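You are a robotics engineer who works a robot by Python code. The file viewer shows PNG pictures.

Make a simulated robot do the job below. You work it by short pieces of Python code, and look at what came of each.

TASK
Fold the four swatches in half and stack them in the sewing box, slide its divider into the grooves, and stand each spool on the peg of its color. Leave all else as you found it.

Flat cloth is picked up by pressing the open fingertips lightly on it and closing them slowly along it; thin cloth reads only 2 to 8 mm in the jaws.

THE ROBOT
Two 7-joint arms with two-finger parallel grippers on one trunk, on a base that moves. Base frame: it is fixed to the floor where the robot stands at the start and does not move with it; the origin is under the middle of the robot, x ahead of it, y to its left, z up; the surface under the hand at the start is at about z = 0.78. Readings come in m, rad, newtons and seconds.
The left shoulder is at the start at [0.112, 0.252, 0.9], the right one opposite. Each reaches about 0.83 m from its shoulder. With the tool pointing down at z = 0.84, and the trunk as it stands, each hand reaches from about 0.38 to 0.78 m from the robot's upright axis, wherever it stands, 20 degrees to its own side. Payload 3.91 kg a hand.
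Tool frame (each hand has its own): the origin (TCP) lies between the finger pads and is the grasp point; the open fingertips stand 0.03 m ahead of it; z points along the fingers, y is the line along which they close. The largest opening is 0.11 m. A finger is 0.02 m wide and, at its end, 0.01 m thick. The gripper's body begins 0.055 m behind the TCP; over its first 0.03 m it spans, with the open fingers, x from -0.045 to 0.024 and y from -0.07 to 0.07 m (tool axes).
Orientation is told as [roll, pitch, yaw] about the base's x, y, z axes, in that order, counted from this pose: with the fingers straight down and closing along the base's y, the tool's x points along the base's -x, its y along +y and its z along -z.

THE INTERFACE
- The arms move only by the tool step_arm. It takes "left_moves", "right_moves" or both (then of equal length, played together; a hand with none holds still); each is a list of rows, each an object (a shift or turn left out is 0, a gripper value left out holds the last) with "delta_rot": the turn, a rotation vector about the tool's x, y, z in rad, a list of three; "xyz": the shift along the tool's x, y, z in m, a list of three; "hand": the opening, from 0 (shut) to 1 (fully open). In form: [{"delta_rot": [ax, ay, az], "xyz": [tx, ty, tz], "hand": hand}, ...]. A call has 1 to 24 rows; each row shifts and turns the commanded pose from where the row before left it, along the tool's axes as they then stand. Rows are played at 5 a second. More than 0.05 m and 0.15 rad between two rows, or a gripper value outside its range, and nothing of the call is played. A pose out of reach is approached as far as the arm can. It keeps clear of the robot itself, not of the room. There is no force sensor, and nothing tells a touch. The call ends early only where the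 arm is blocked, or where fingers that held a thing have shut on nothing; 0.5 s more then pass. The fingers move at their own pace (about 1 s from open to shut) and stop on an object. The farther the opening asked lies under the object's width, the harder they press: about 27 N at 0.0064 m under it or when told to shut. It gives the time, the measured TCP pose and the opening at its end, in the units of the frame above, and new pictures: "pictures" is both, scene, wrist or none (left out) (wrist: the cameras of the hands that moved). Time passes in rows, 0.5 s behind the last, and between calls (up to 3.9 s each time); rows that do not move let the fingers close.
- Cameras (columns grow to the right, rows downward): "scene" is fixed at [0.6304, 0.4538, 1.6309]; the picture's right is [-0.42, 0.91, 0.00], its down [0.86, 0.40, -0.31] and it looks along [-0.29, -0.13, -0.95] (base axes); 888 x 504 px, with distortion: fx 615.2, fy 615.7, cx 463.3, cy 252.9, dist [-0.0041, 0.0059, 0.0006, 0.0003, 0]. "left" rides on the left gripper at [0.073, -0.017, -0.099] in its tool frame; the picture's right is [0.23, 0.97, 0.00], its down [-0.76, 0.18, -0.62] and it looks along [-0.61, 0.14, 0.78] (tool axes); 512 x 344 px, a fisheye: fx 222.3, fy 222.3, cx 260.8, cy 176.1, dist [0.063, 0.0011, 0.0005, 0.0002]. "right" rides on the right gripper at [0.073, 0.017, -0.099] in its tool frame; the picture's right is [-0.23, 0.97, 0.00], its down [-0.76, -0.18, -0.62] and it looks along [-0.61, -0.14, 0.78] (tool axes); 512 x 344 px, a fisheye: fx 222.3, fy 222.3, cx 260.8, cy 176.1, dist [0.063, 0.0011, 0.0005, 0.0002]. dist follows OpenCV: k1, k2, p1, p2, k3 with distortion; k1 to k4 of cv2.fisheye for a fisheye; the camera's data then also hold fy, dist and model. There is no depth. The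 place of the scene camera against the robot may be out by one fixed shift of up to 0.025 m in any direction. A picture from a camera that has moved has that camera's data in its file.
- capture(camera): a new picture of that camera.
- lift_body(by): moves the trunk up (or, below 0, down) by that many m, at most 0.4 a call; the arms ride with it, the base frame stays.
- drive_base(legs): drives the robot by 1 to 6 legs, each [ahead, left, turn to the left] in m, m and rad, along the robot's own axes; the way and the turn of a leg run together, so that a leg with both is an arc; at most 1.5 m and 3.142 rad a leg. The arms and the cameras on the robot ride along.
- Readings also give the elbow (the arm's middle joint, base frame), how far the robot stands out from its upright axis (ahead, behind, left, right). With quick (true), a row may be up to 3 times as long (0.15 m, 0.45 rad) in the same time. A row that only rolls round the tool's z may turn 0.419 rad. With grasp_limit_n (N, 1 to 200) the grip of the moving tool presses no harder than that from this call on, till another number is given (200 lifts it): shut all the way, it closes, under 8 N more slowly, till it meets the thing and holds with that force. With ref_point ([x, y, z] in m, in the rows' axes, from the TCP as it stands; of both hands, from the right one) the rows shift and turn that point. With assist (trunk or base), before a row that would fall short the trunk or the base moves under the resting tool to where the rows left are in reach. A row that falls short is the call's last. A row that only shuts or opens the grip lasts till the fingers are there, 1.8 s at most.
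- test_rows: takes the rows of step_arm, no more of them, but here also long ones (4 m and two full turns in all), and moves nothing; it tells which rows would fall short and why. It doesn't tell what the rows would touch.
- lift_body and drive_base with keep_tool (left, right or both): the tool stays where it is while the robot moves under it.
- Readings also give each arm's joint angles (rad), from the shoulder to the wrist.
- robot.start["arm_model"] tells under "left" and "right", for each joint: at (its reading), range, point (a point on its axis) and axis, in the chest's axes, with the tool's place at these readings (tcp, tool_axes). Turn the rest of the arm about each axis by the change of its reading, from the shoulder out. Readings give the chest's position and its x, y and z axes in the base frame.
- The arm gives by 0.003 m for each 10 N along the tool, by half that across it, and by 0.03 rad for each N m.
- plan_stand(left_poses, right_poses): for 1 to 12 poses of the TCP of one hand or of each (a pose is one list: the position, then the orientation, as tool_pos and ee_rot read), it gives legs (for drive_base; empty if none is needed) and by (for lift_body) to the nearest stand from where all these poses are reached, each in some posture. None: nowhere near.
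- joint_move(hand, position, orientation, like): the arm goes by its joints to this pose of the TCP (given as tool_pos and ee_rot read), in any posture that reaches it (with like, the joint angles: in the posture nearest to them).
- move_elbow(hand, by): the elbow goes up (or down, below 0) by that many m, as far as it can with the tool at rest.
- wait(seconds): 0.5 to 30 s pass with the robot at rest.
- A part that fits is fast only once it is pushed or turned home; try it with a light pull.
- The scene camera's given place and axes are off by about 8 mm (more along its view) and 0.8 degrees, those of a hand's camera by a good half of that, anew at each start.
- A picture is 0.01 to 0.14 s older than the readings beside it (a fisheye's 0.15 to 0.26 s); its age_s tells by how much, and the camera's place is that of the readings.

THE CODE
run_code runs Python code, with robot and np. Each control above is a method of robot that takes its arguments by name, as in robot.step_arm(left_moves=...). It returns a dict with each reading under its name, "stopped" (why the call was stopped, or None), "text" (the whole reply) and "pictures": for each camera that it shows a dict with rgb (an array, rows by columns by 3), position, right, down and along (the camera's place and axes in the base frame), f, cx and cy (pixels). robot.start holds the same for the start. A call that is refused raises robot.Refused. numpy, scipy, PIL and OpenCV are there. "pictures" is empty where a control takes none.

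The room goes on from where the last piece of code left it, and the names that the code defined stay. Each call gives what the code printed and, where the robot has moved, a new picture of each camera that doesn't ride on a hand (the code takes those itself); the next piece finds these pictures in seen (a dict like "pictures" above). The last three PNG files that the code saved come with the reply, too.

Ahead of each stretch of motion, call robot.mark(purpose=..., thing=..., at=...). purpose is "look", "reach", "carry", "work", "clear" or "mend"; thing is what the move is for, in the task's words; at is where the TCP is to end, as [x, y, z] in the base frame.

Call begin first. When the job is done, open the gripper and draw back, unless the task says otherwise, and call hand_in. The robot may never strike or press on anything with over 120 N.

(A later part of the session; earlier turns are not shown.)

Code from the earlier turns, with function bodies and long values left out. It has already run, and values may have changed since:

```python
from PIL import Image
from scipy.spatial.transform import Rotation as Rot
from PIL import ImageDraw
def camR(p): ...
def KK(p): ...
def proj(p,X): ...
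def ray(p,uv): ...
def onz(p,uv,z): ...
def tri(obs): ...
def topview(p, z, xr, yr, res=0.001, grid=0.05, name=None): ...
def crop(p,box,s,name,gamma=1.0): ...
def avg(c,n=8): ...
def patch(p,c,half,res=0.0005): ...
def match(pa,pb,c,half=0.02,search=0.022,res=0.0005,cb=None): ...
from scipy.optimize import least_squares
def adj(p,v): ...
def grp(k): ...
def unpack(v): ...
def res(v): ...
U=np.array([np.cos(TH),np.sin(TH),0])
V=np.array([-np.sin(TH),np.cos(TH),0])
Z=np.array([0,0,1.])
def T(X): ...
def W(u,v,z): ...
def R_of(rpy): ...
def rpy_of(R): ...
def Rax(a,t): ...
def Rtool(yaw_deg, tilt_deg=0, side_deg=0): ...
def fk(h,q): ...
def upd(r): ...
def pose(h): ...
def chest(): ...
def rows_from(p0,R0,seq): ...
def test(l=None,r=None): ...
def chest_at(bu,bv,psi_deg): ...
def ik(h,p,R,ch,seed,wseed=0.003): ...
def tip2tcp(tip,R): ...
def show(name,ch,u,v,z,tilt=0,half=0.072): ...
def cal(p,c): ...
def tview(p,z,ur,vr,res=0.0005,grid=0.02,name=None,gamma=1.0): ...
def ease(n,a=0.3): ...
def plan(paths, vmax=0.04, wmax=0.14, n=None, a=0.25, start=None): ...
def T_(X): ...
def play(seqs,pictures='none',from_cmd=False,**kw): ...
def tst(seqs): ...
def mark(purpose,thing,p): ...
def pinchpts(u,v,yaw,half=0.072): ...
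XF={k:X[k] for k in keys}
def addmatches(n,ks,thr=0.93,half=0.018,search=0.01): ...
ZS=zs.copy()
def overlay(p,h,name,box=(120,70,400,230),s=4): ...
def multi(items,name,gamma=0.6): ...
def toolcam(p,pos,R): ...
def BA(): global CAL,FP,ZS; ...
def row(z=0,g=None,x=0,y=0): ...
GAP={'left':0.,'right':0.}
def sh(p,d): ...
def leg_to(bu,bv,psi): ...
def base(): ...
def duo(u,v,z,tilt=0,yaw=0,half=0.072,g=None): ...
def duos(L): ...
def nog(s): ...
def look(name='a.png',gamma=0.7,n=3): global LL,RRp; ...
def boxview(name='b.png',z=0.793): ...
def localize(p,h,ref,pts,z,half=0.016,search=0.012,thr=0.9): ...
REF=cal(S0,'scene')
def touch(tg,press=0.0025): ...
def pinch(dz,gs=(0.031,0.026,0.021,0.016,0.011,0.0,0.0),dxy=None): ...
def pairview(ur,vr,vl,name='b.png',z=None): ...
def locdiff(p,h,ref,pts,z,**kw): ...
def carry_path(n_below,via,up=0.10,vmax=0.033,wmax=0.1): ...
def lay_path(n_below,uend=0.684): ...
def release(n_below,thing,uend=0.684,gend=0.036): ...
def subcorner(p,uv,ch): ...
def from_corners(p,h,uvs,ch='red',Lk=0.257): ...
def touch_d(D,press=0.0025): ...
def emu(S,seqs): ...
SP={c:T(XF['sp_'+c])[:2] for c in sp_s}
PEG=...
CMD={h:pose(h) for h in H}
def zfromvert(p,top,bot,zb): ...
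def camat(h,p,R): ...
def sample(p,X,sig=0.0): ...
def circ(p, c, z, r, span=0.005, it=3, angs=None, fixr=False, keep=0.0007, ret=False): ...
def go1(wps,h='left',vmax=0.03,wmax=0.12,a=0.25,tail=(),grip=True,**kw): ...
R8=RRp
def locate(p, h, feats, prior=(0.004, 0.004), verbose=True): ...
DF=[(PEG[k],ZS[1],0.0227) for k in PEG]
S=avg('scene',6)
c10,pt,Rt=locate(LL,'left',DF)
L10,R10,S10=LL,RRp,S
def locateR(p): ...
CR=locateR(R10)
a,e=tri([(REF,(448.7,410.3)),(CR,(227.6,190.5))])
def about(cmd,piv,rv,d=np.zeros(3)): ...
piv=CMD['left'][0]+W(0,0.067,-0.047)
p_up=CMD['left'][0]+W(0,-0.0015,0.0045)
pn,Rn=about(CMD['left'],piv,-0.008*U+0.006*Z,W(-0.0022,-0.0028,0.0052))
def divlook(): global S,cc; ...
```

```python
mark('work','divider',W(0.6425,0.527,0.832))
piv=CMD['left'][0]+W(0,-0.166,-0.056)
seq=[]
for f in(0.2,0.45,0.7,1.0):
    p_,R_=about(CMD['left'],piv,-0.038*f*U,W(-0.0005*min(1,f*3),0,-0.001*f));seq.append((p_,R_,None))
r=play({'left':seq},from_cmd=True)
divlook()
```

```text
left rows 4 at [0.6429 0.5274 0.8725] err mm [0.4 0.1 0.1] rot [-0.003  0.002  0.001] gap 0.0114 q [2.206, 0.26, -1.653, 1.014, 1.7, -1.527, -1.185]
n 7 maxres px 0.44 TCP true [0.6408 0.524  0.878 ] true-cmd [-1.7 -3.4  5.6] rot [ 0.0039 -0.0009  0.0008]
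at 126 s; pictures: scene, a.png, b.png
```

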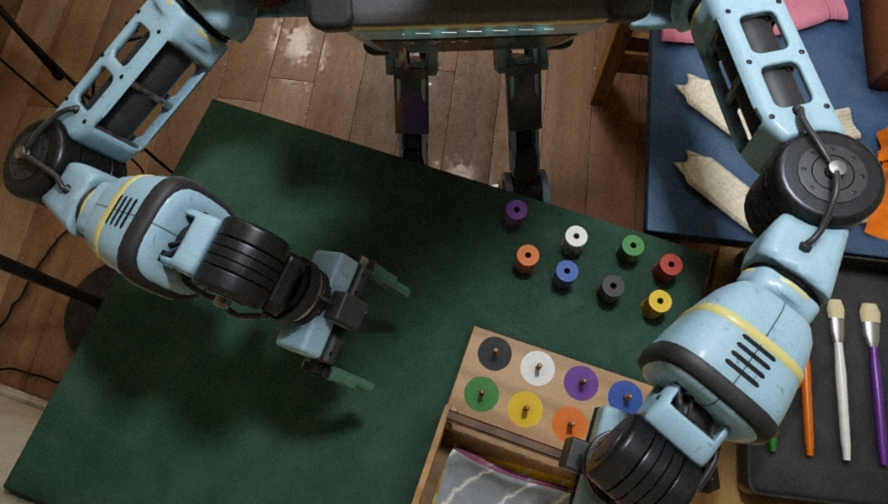

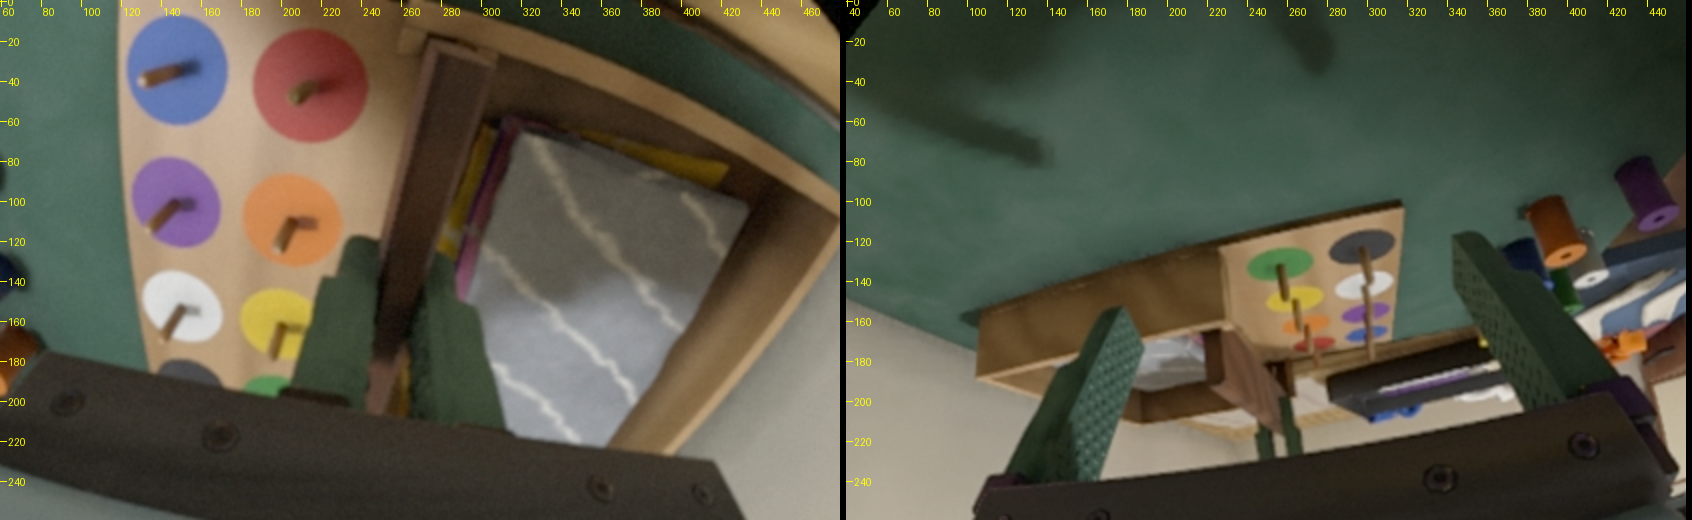

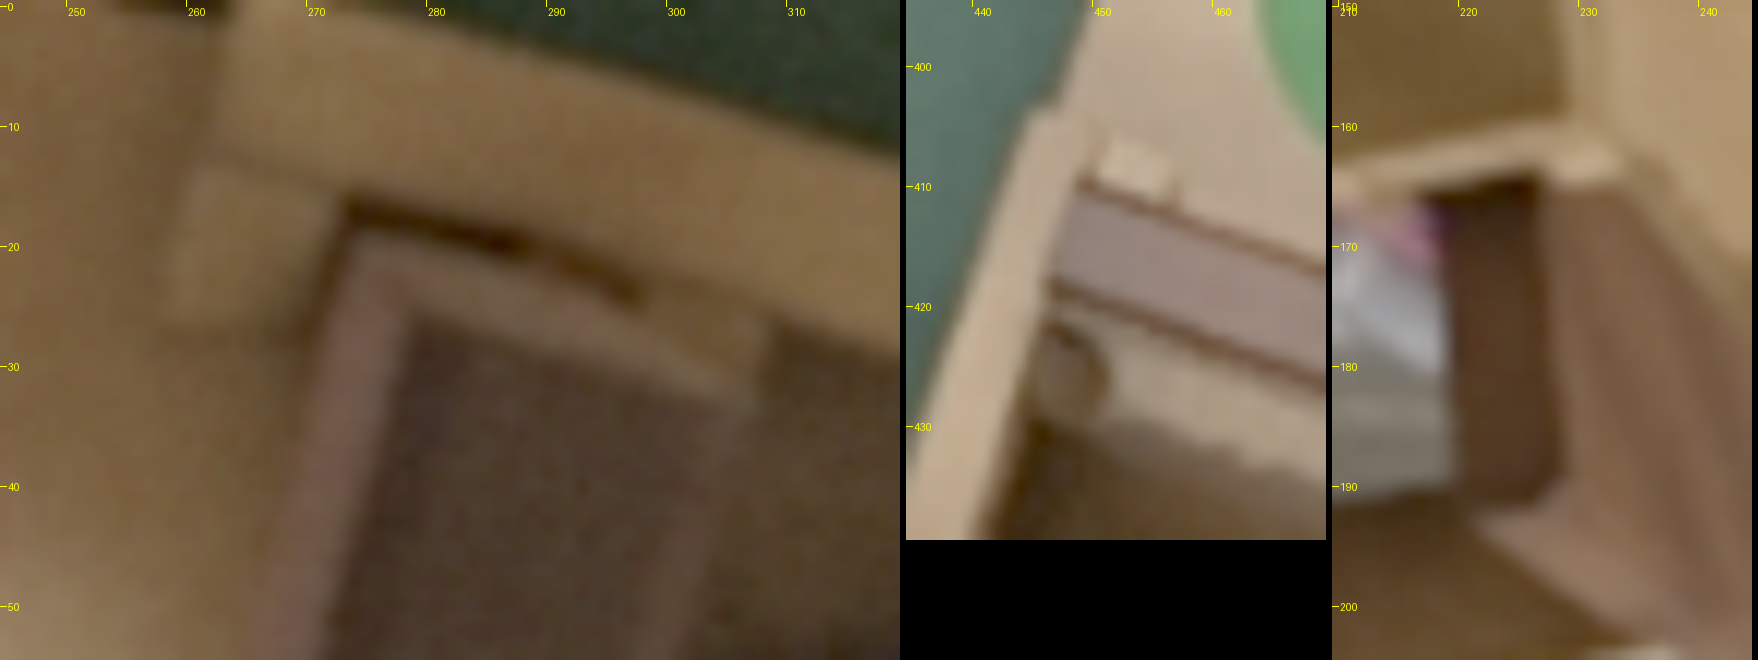

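```python
p0,R0_=CMD['left']
zs_=[0.866,0.857,0.848,0.840,0.835,0.832,0.8295]
r=play({'left':[(np.array([p0[0],p0[1],z])+V*0.0004,R0_,None) for z in zs_]},from_cmd=True)
divlook()
```

```text
left rows 7 at [0.6427 0.5279 0.8335] err mm [0.2 0.1 4. ] rot [-0.012 -0.001  0.002] gap 0.0114 q [2.136, 0.26, -1.655, 1.007, 1.663, -1.473, -1.194]
n 5 maxres px 0.48 TCP true [0.6409 0.5248 0.8388] true-cmd [-1.6 -3.   9.3] rot [-0.0123 -0.0007  0.0002]
at 127 s; pictures: scene, a.png, b.png
```

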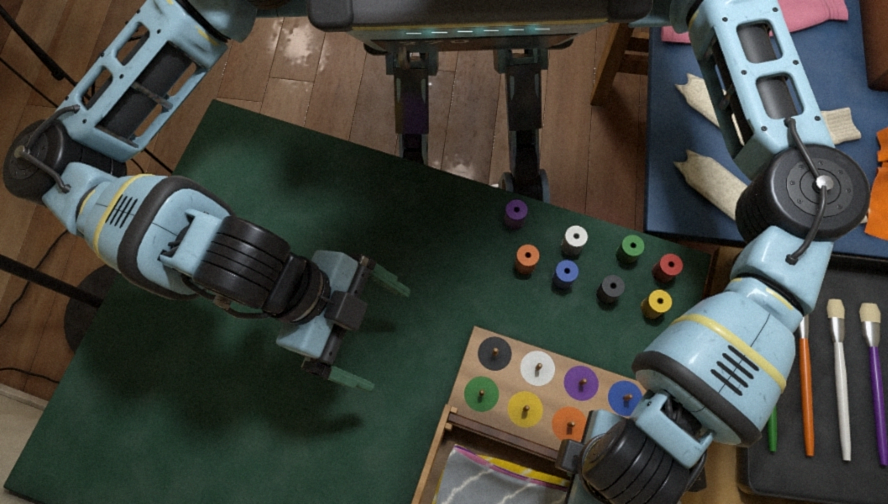

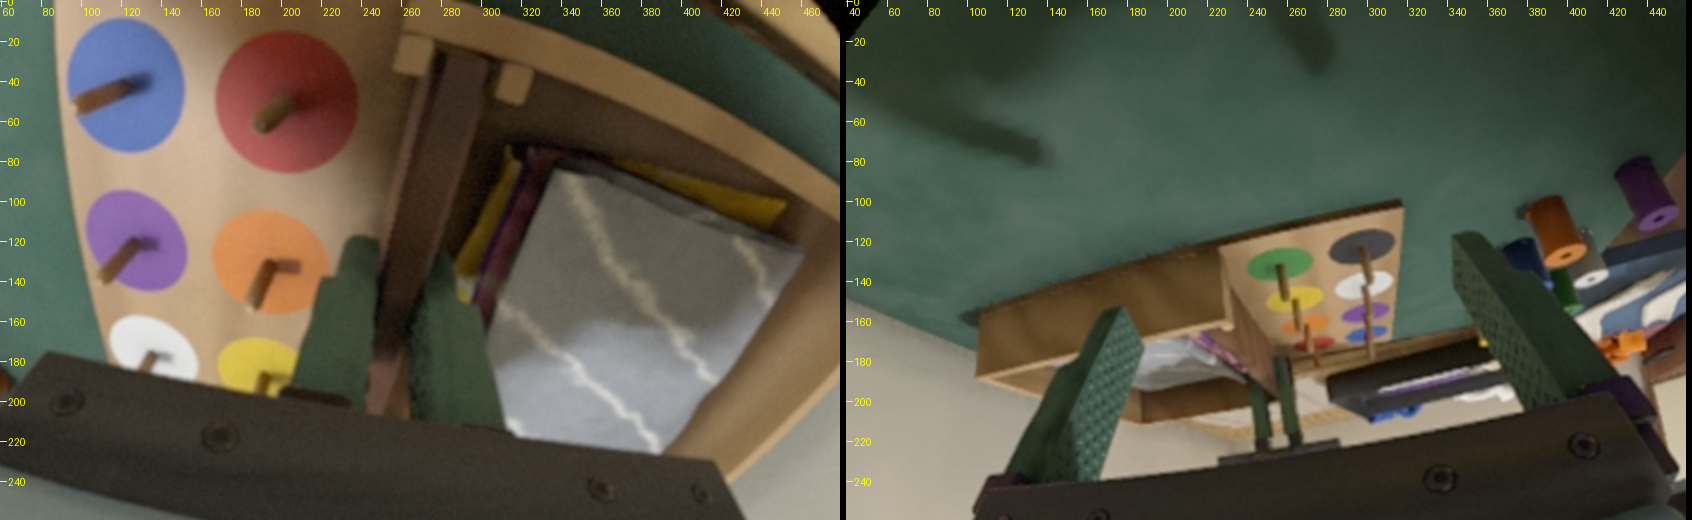

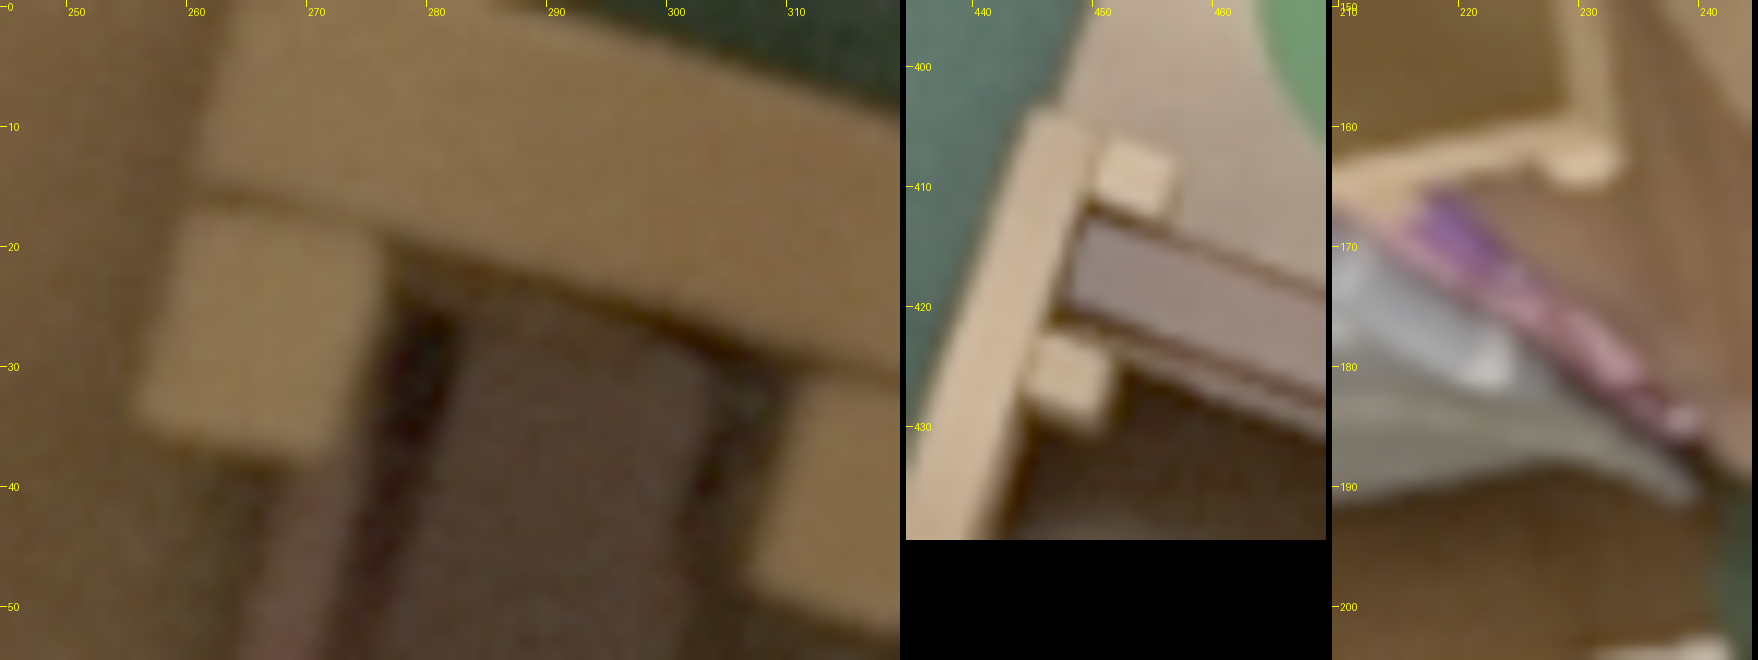

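```python
a,e=tri([(REF,(481.7,391.4)),(CR,(259.7,149.6))]);print('peg tip',T(a),e)
TO=W(-0.0035,-0.0025,0.005)   # true minus told, left hand
RS=Rtool(0)
p0,R0_=CMD['left'];GS=0.044/0.11
mark('clear','divider',p0+Z*0.06)
s0=[(p0+Z*0.003,R0_,0.019/0.11),(p0+Z*0.008,R0_,0.022/0.11),(p0+Z*0.028,R0_,0.022/0.11),(p0+Z*0.05,R0_,0.024/0.11)]
GAP['left']=0.024/0.11
s=plan({'left':[(W(0.61,0.535,0.90),Rtool(-78),None),(W(0.45,0.566,0.895),Rtool(-8),GS),(W(*SP['yellow'],0.864)-TO,RS,GS)]},vmax=0.035,wmax=0.14,a=0.2,start={'left':s0[-1][:2]})
s['left']=s0+s['left'];print(len(s['left']),tst(s))
mark('reach','yellow spool',W(*SP['yellow'],0.834)-TO)
r=play(s,from_cmd=True)
look(n=4)
```

```text
peg tip [0.5968 0.3842 0.817 ] [array([ 0.1, -0.1]), array([-0.2,  0. ])]
17 every row is in reach
left rows 17 at [0.413  0.5714 0.8596] err mm [-0.1  0.1  0.6] rot [ 0.002  0.    -0.002] gap 0.0436 q [2.325, 0.934, -1.785, 2.1, 1.625, -1.457, 0.782]
at 131 s; pictures: scene, a.png
```

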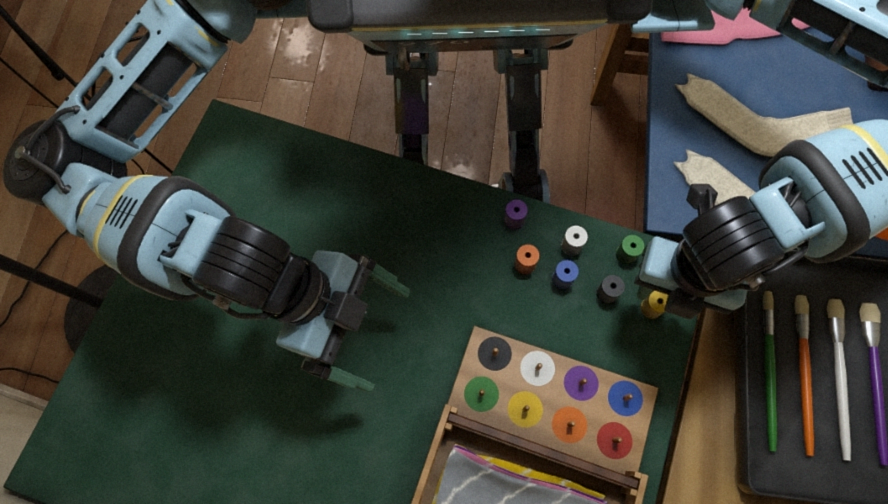

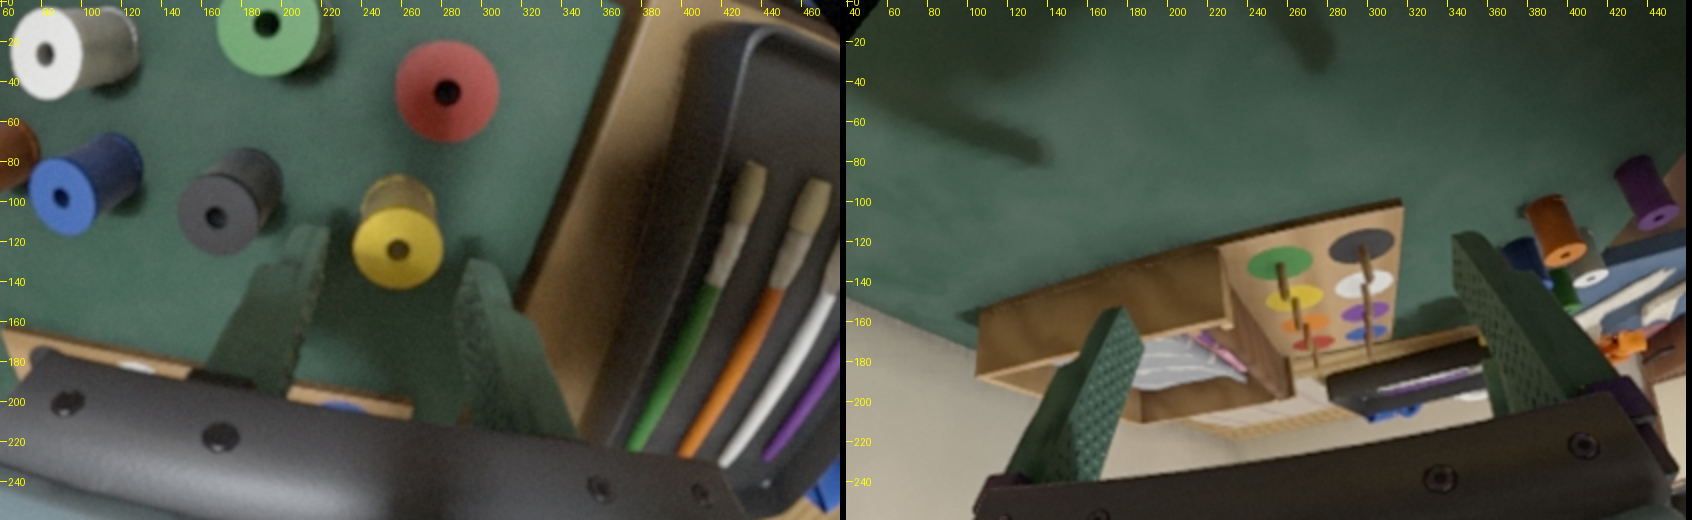

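```python
left_on_table=list(SP)
def SF(): return [(SP[k],ZS[2],0.0152) for k in left_on_table]
c,pt,Rt=locate(LL,'left',SF())
print(T(pt+0.03*Rt[:,2]),SP['yellow'])
ZG=0.834  # true TCP height at the grip
d=W(*SP['yellow'],ZG)-pt;print(T(d));assert np.abs(d[:2]).max()<0.005
TOs=pt-CMD['left'][0]
pg=CMD['left'][0]+d
r=play({'left':[(CMD['left'][0]+d*np.array([1,1,0.35]),RS,None),(CMD['left'][0]+d*np.array([1,1,0.75]),RS,None),(pg,RS,None),(pg,RS,0.0)]},from_cmd=True)
look(n=4)
c,pt,Rt=locate(LL,'left',SF())
crop(LL,(200,90,320,215),8,'b.png',0.7)
```

```text
n 6 maxres px 0.76 TCP true [0.4113 0.5676 0.8649] true-cmd [-1.9 -3.7  5.9] rot [ 0.0014 -0.0036 -0.0028]
[0.4114 0.5677 0.8349] [0.40966438 0.56880508]
[-0.0016  0.0012 -0.0309]
left rows 4 at [0.4115 0.5723 0.829 ] err mm [-0.  -0.2  0.9] rot [ 0.002  0.002 -0.003] gap 0.0289 q [2.26, 0.934, -1.808, 2.096, 1.557, -1.414, 0.785]
n 6 maxres px 0.68 TCP true [0.4098 0.569  0.8339] true-cmd [-1.7 -3.5  5.8] rot [ 0.0016 -0.0027 -0.0045]
at 133 s; pictures: scene, a.png, b.png
```

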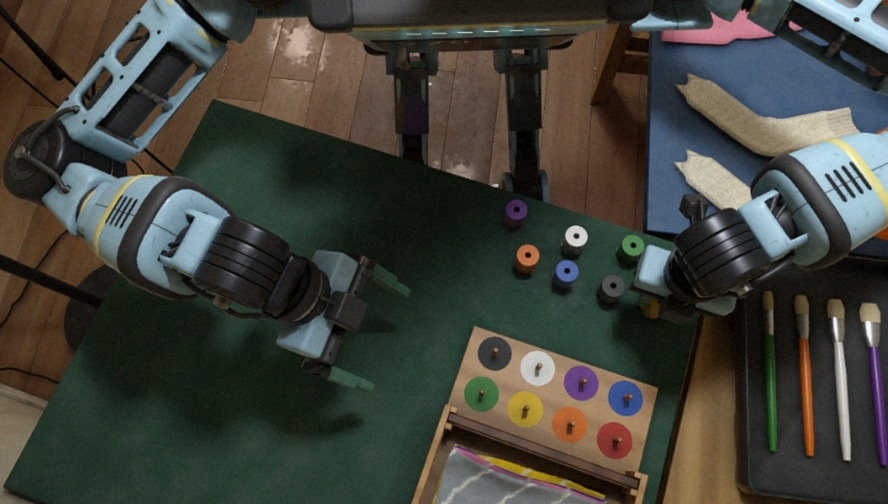

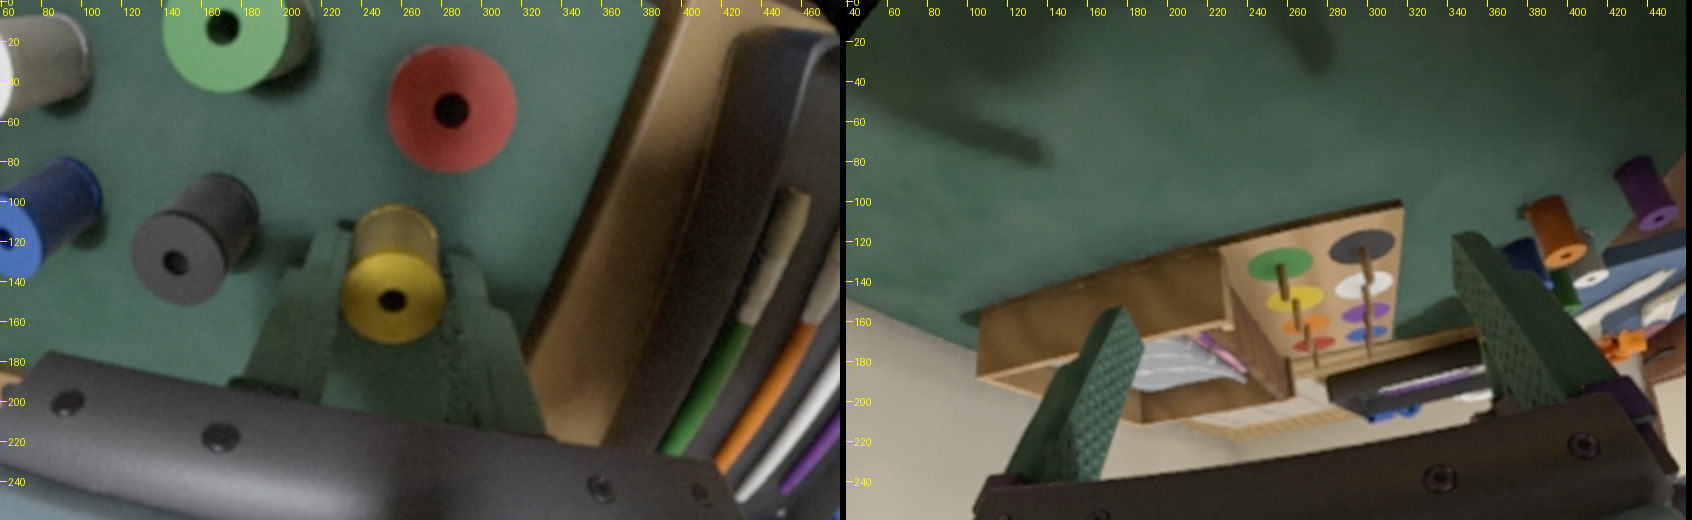

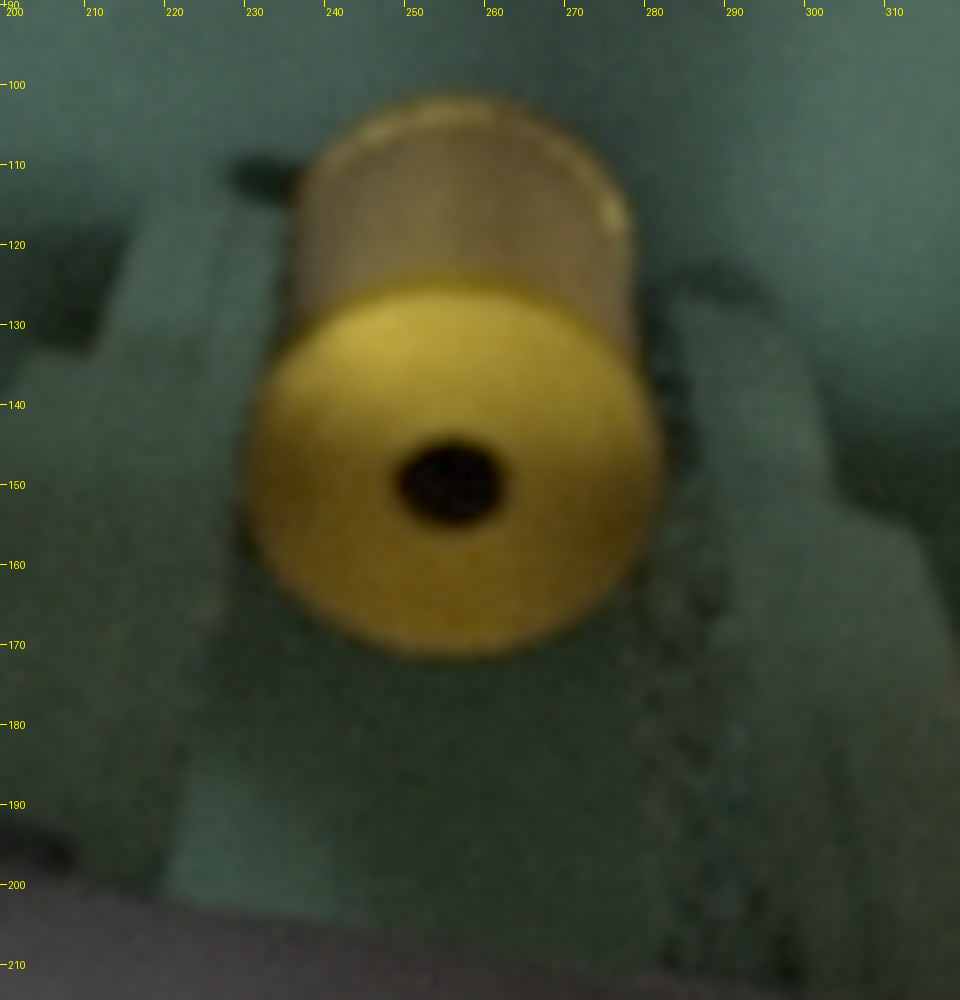

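```python
ZB=ZS[2]-0.0402   # foot of a spool on the table
HELD={}
def note_held(c,k,guess=None):
    m,rr,q=circ(c,SP[k] if guess is None else guess,ZS[2],0.0039,span=0.003)
    m2,r2,q2=circ(c,m,ZS[2],0.0152,span=0.002)
    mb,rb,qb=circ(c,m,ZB+0.0005,0.0152,span=0.002,angs=np.arange(110,251,5),fixr=True)
    print('held',k,'hole',((m-SP[k])*1000).round(1),round(rr,4),round(q,2),'rim',((m2-SP[k])*1000).round(1),round(r2,4),round(q2,2),'foot',((mb-SP[k])*1000).round(1),round(qb,2))
    Rc_=camR(c);HELD.update(top=Rc_.T@(W(*m,ZS[2])-c['position']),foot=Rc_.T@(W(*m,ZB)-c['position']),cmd=CMD['left'][0].copy(),uv=proj(c,W(*m,ZS[2]))[0],k=k,m=m)
note_held(c,'yellow')
PO=W(0,0,0)  # change of the true-minus-told offset from spool to peg
def carry_spool(k,off=np.zeros(3)):
    p0=CMD['left'][0];tg=p0+W(*(PEG[k]-HELD['m']),0)+off
    dirv=(tg-p0)/np.linalg.norm(tg-p0)
    mark('carry',k+' spool',tg+Z*0.0075)
    w=[(p0+Z*0.042,RS,None),(p0+dirv*0.04+Z*0.066,RS,None),(tg-dirv*0.035+Z*0.066,RS,None),(tg+Z*0.052,RS,None),(tg+Z*0.039,RS,None)]
    s=nog(plan({'left':w},vmax=0.028,a=0.25,start=CMD));t=tst(s)
    assert t.startswith('every'),t
    left_on_table.remove(k)
    return play(s,from_cmd=True)
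placed={}
def PF(k): return [(PEG[j],ZS[1],0.0227) for j in PEG if j!=k and j not in placed]+[(placed[j],ZS[1]+0.0402,0.0152) for j in placed]
def measure_peg(k,n=5):
    global cc
    look(n=n);cc,pt,Rt=locate(LL,'left',PF(k)+SF())
    Rc_=camR(cc);top=cc['position']+Rc_@HELD['top'];foot=cc['position']+Rc_@HELD['foot']
    m,rr,q=circ(cc,T_(top)[:2],top[2],0.0039,span=0.003)
    md,rd,qd=circ(cc,PEG[k],ZS[1],0.0227,span=0.002,angs=np.arange(110,251,5),fixr=True)
    e=T_(foot)[:2]-PEG[k]
    print('slip mm',((m-T_(top)[:2])*1000).round(1),'own disc',((md-PEG[k])*1000).round(1),round(qd,2),'foot-peg mm',(e*1000).round(1),'foot z',foot[2].round(4),'top-foot',((T_(top-foot)[:2])*1000).round(1))
    return e,foot[2]
r=carry_spool('yellow')
e,fz=measure_peg('yellow')
def side(k,name='b.png'):
    uv=proj(CR,W(*PEG[k],0.825))[0];b=(int(uv[0])-30,int(uv[1])-30,int(uv[0])+30,int(uv[1])+40)
    multi([(LL,(195,50,315,180),6),(RRp,b,11)],name,0.7)
side('yellow')
```

```text
held yellow hole [0.1 0.2] 0.004 1.0 rim [0.1 0.2] 0.015 1.0 foot [0.7 0.5] 1.0
left rows 13 at [0.5991 0.4475 0.8674] err mm [0.4 0.2 0.3] rot [ 0.004  0.    -0.003] gap 0.0289 q [2.255, 0.257, -1.716, 1.342, 1.696, -1.482, 0.703]
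n 7 maxres px 0.54 TCP true [0.5964 0.4455 0.8725] true-cmd [-2.4 -1.9  5.4] rot [ 0.0027 -0.0024 -0.0041]
slip mm [ 0. -0.] own disc [-0.2  0.1] 1.0 foot-peg mm [-0.7  1.6] foot z 0.8212 top-foot [ 0. -0.]
at 136 s; pictures: scene, a.png, b.png
```

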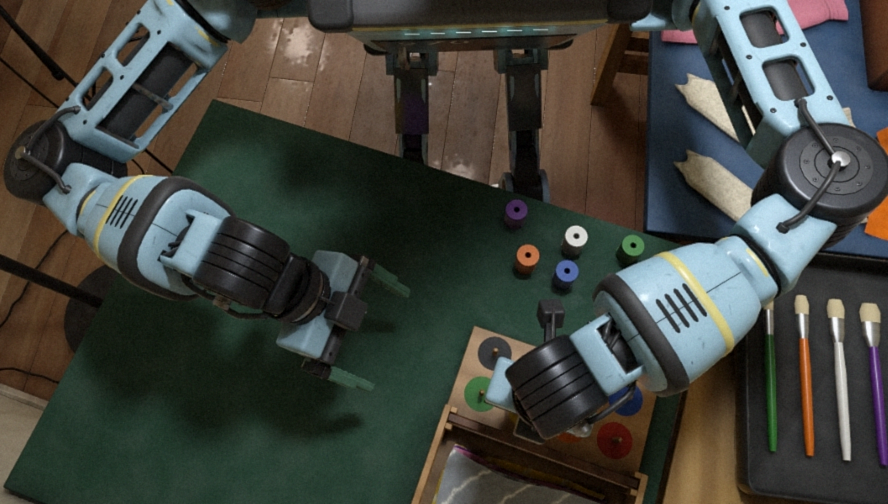

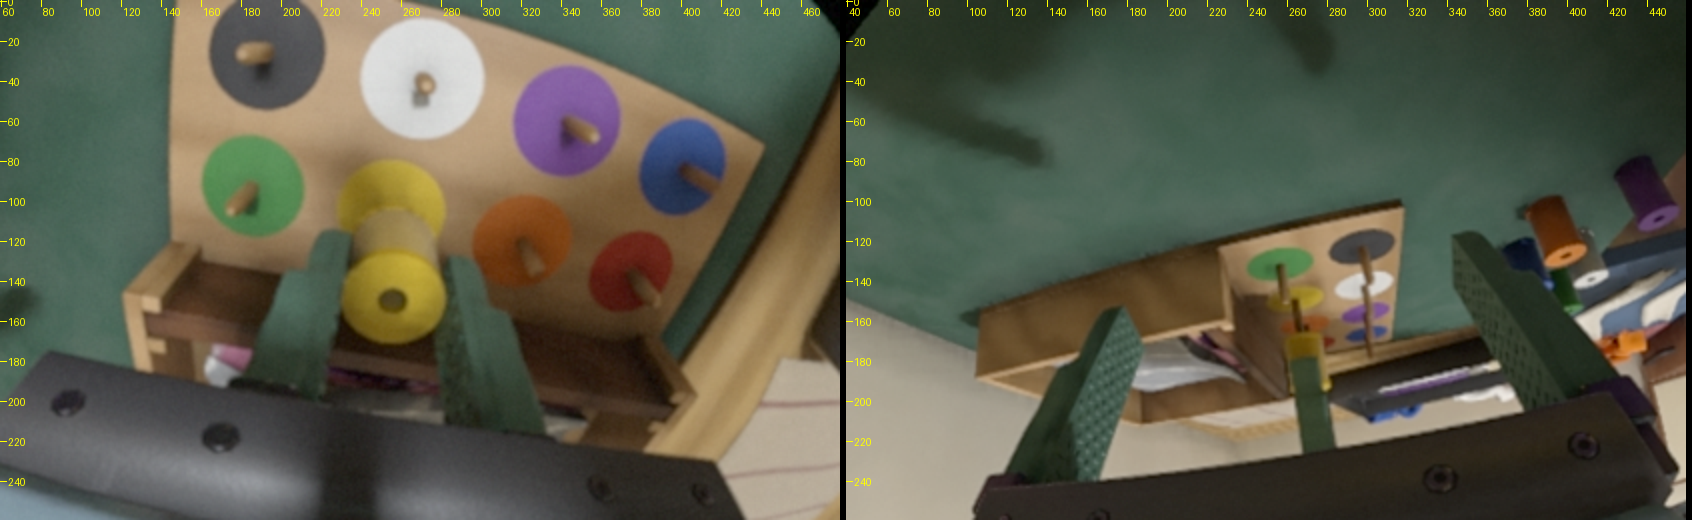

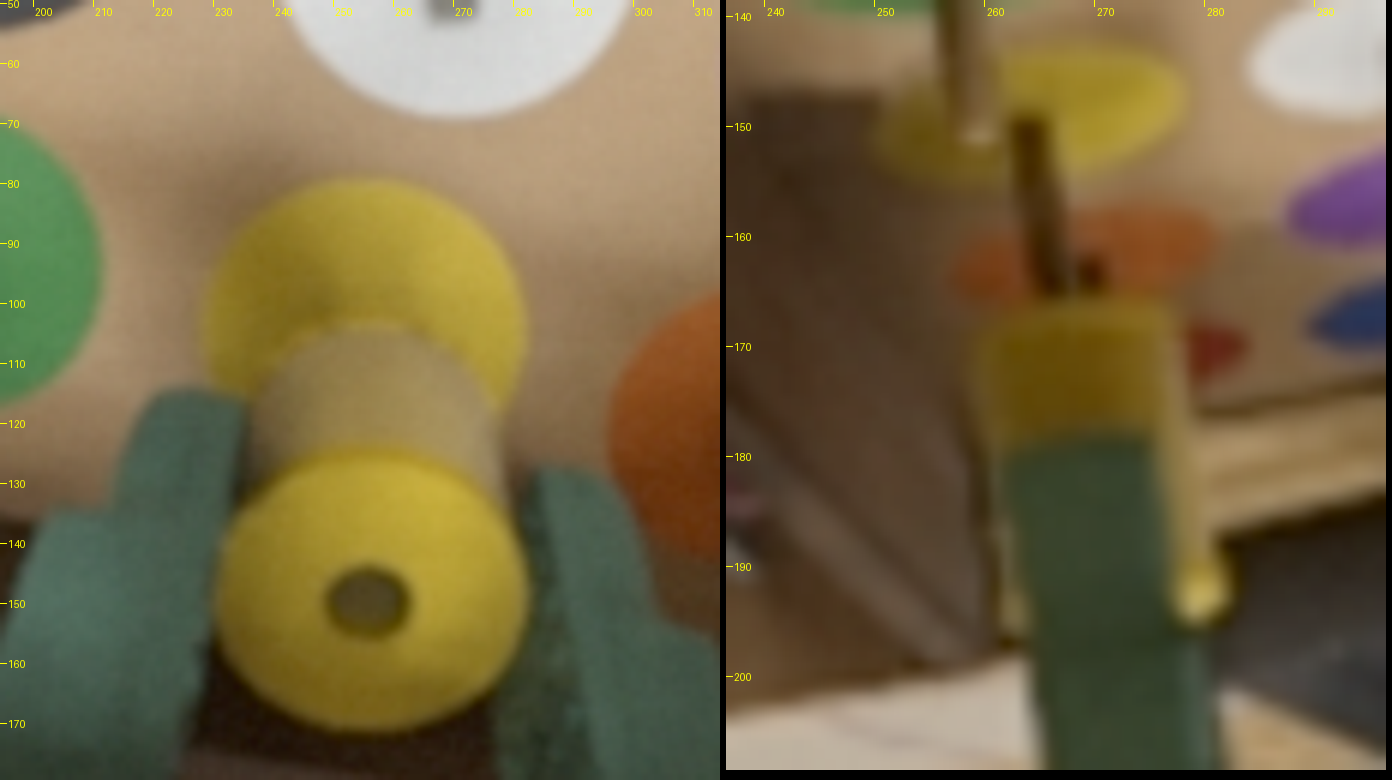

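```python
def ring(u,v,z,r,n=40):
    a=np.linspace(0,2*np.pi,n);return W(u,v,z)+r*(np.cos(a)[:,None]*U+np.sin(a)[:,None]*V)
def sideov(k,e,fz,p=None,name='b.png',s=16):
    p=p or RRp
    uv=proj(CR,W(*PEG[k],0.825))[0];b=(int(uv[0])-22,int(uv[1])-26,int(uv[0])+24,int(uv[1])+32)
    im=Image.fromarray((255*(p['rgb']/255.)**0.6).astype(np.uint8)).crop(b);im=im.resize((im.width*s,im.height*s),Image.BICUBIC);im2=im.copy();D=ImageDraw.Draw(im)
    def pl(X,col): D.line([tuple(x) for x in (proj(CR,X)-np.array(b[:2])+.5)*s],fill=col)
    f=PEG[k]+e
    pl(ring(*f,fz,0.015),(255,0,0));pl(ring(*f,fz+0.04,0.015),(255,0,0));pl(ring(*PEG[k],ZS[1],0.0227),(0,255,255))
    for sg in(-1,1):
        pl([W(PEG[k][0]+sg*0.003,PEG[k][1],z) for z in(ZS[1],0.816)],(0,255,255))
    I=Image.new('RGB',(im.width*2+6,im.height));I.paste(im2,(0,0));I.paste(im,(im.width+6,0));I.save(name)
RRp=avg('right',10)
sideov('yellow',e,fz)
```

```text
at 136 s; pictures: b.png
```

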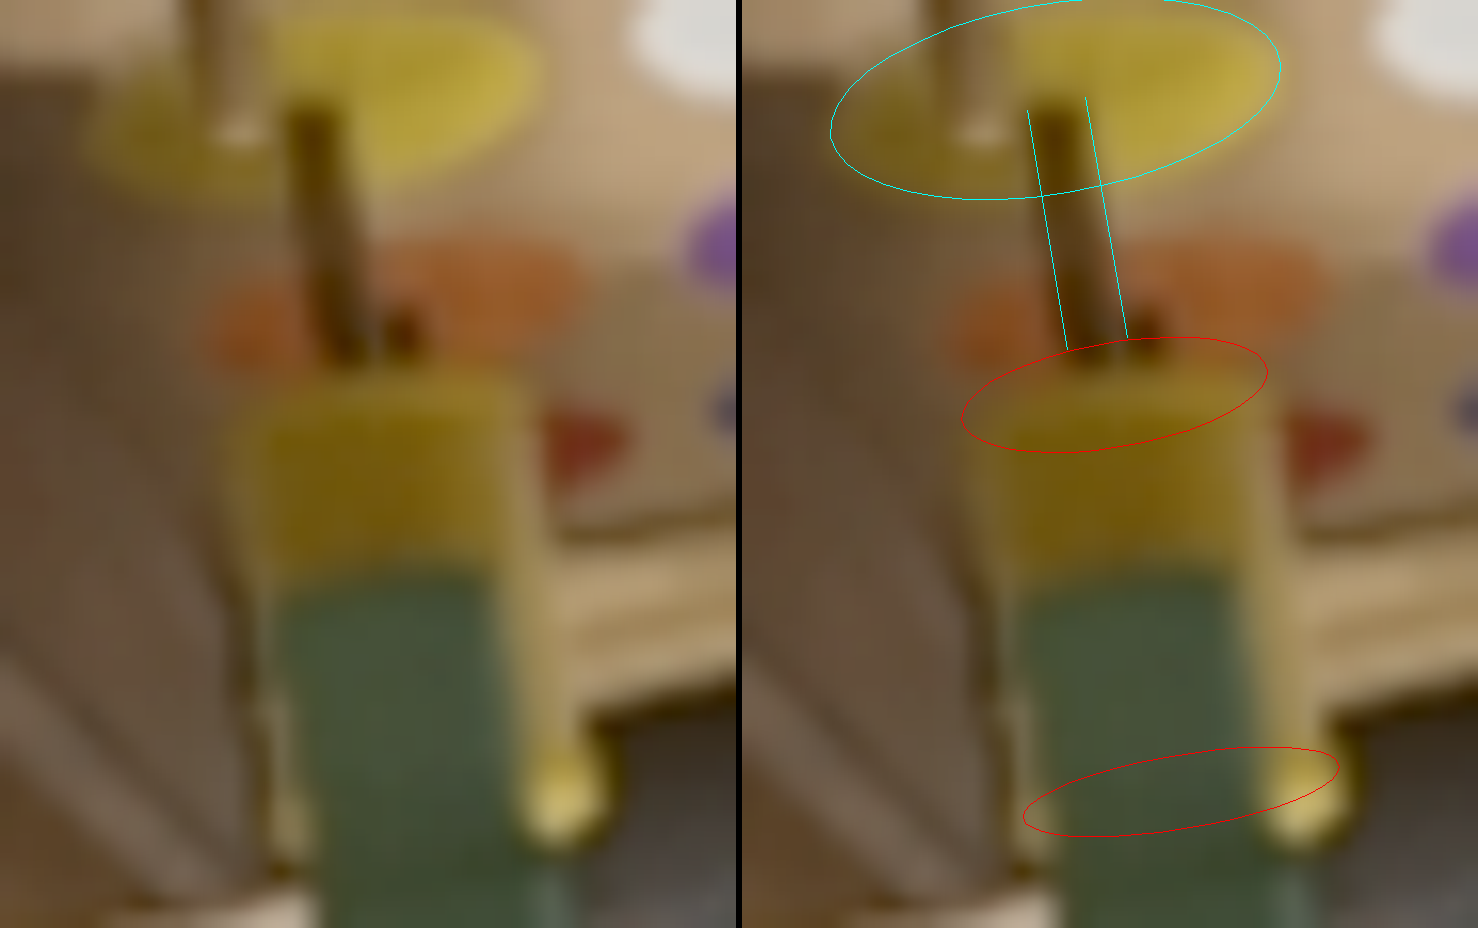

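```python
def insert(k,e,fz):
    p0=CMD['left'][0]-W(*e,0);mark('work',k+' spool',p0-Z*(fz-ZS[1]))
    r=play({'left':[(p0-Z*d,RS,None) for d in(0.0008,0.003,0.006,0.009,0.0115)]},from_cmd=True)
    give=T_(pose('left')[0]-CMD['left'][0])
    if give[2]>0.002 or r['stopped']: print('GIVE',give);return False
    tot=fz-ZS[1]+0.0012
    r=play({'left':[(p0-Z*d,RS,None) for d in(0.019,0.027,tot-0.002,tot)]},from_cmd=True)
    give=T_(pose('left')[0]-CMD['left'][0])
    return give[2]<0.004 and not r['stopped']
ok=insert('yellow',e,fz);print(ok)
look(n=3);cc,pt,Rt=locate(LL,'left',PF('yellow')+SF())
m,rr,q=circ(cc,PEG['yellow'],ZS[1]+0.0402,0.0152,span=0.003);print('top',((m-PEG['yellow'])*1000).round(1),rr,q)
side('yellow')
```

```text
left rows 5 at [0.5995 0.4457 0.8558] err mm [ 0.1 -0.   0.2] rot [ 0.004  0.    -0.003] gap 0.0289 q [2.234, 0.251, -1.721, 1.34, 1.681, -1.468, 0.707]
left rows 4 at [0.5995 0.4456 0.837 ] err mm [ 0.1 -0.1  2.2] rot [ 0.004 -0.002 -0.003] gap 0.0289 q [2.224, 0.248, -1.758, 1.339, 1.679, -1.426, 0.707]
True
n 7 maxres px 0.53 TCP true [0.597  0.4431 0.8418] true-cmd [-2.4 -2.6  7. ] rot [ 0.0008 -0.0035 -0.0047]
top [ 0.3 -0.7] 0.015084383854810807 0.9833333333333333
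at 138 s; pictures: scene, a.png, b.png
```

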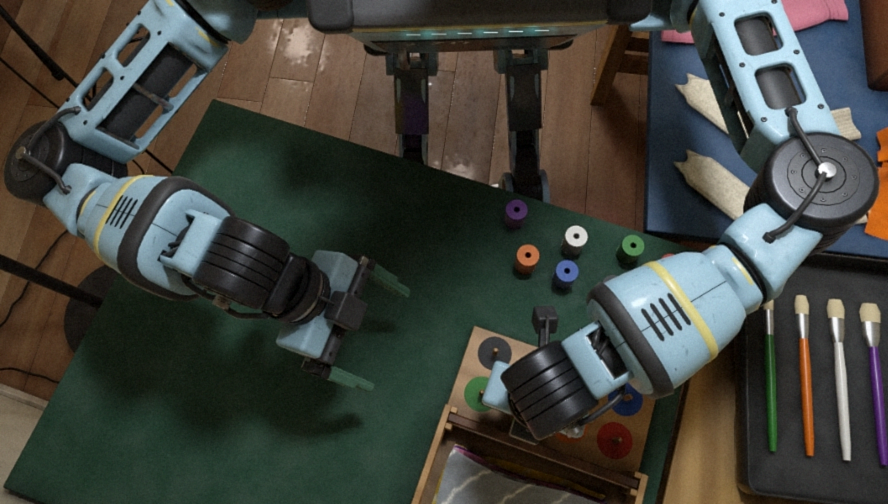

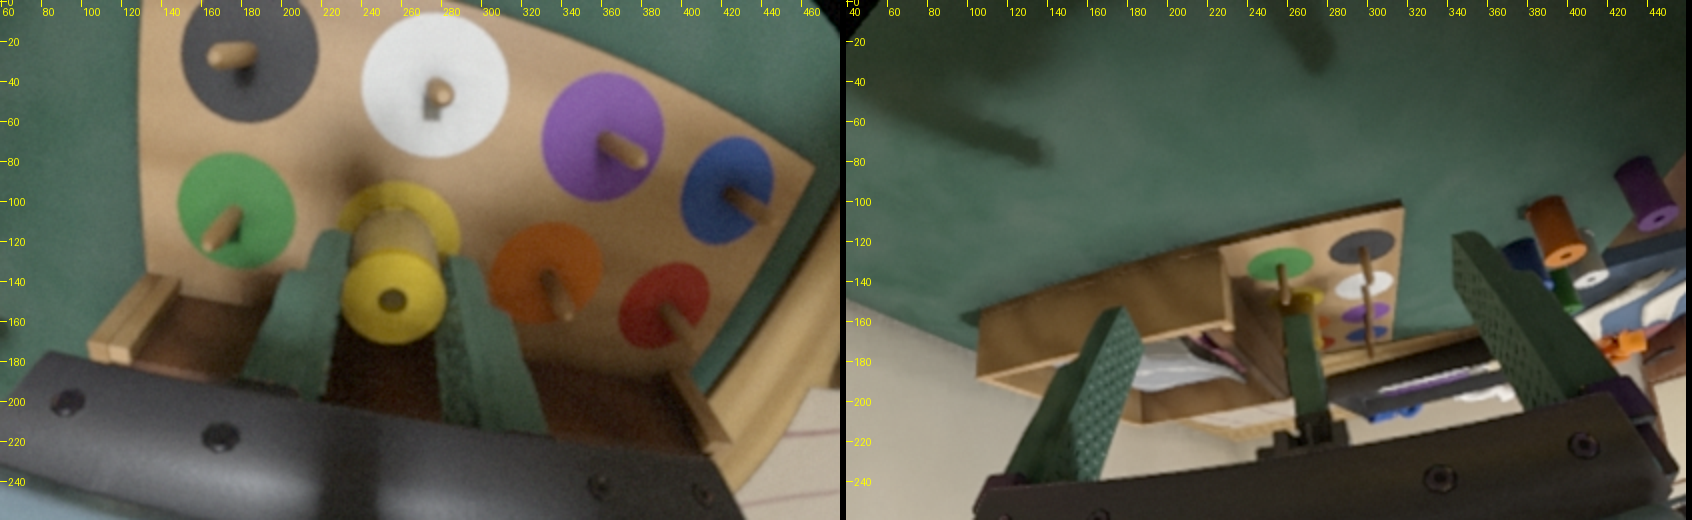

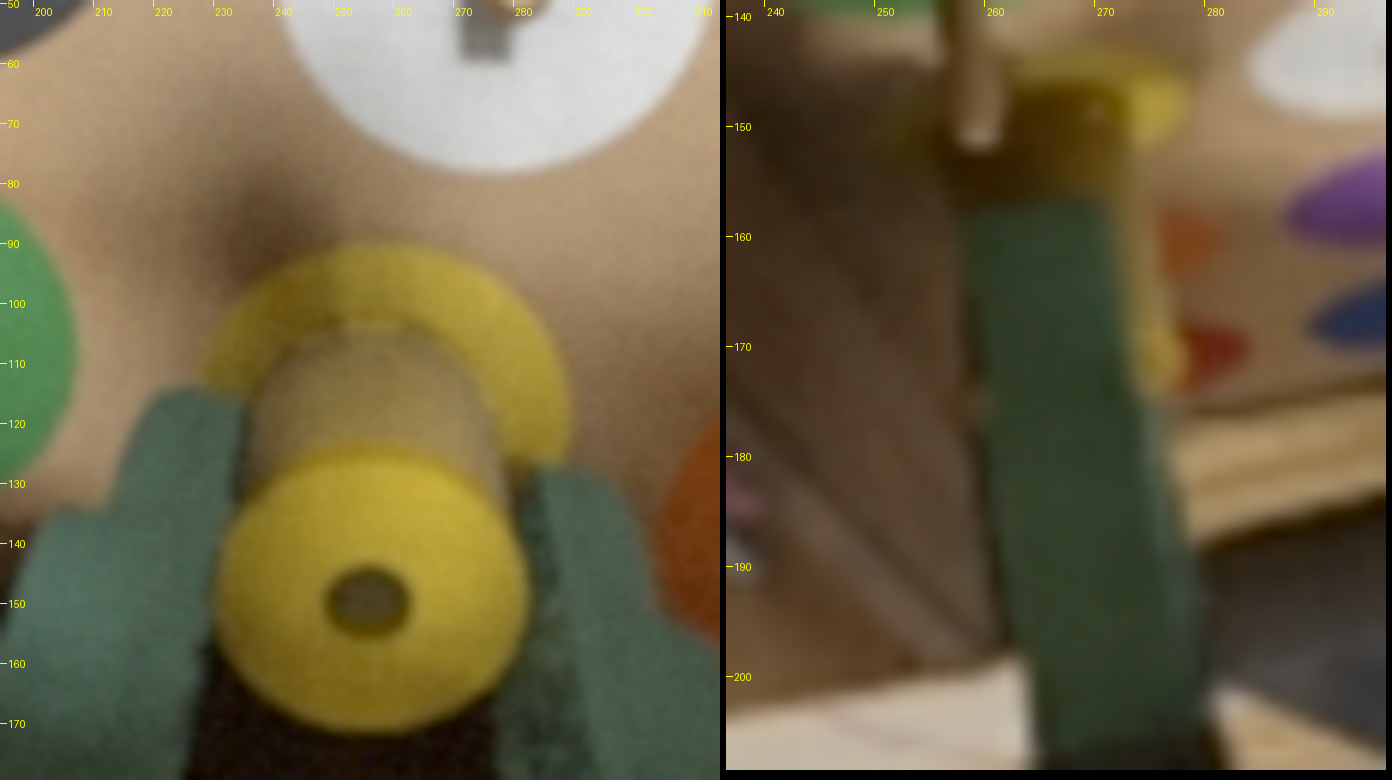

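```python
TOs=W(-0.0018,-0.0035,0.0058)
def next_pick(prev,k):
    global TOs
    placed[prev]=PEG[prev].copy()
    p0=CMD['left'][0];tg=W(*SP[k],ZG)-TOs;dirv=(tg-p0)*np.array([1,1,0]);dirv/=np.linalg.norm(dirv)
    s0=[(p0+Z*0.0012,RS,0.038/0.11),(p0+Z*0.005,RS,GS)];GAP['left']=GS
    w=[(p0+Z*0.035,RS,GS),(p0+dirv*0.04+Z*0.055,RS,GS),(tg-dirv*0.035+Z*0.056,RS,GS),(tg+Z*0.034,RS,GS),(tg,RS,GS)]
    s=plan({'left':w},vmax=0.028,a=0.25,start={'left':s0[-1][:2]})
    s['left']=s0+s['left']+[(tg,RS,0.0)];t=tst(s);assert t.startswith('every'),t
    mark('reach',k+' spool',tg)
    r=play(s,from_cmd=True)
    look(n=4)
    c,pt,Rt=locate(LL,'left',[(SP[j],ZS[2],0.0152) for j in left_on_table if j!=k]+PF(None))
    TOs=pt-CMD['left'][0]
    note_held(c,k,guess=T_(pt)[:2]);return c
c=next_pick('yellow','red')
```

```text
left rows 17 at [0.3572 0.5749 0.8292] err mm [-0.2  0.3  1. ] rot [ 0.002  0.002 -0.003] gap 0.0289 q [2.292, 1.073, -1.843, 2.281, 1.529, -1.419, 0.831]
n 4 maxres px 1.12 TCP true [0.3558 0.5716 0.834 ] true-cmd [-1.6 -3.   5.8] rot [ 0.001  -0.     -0.0059]
held red hole [0.1 0.4] 0.0041 1.0 rim [0.2 0.5] 0.015 0.82 foot [0.2 0.6] 0.97
at 142 s; pictures: scene, a.png
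```

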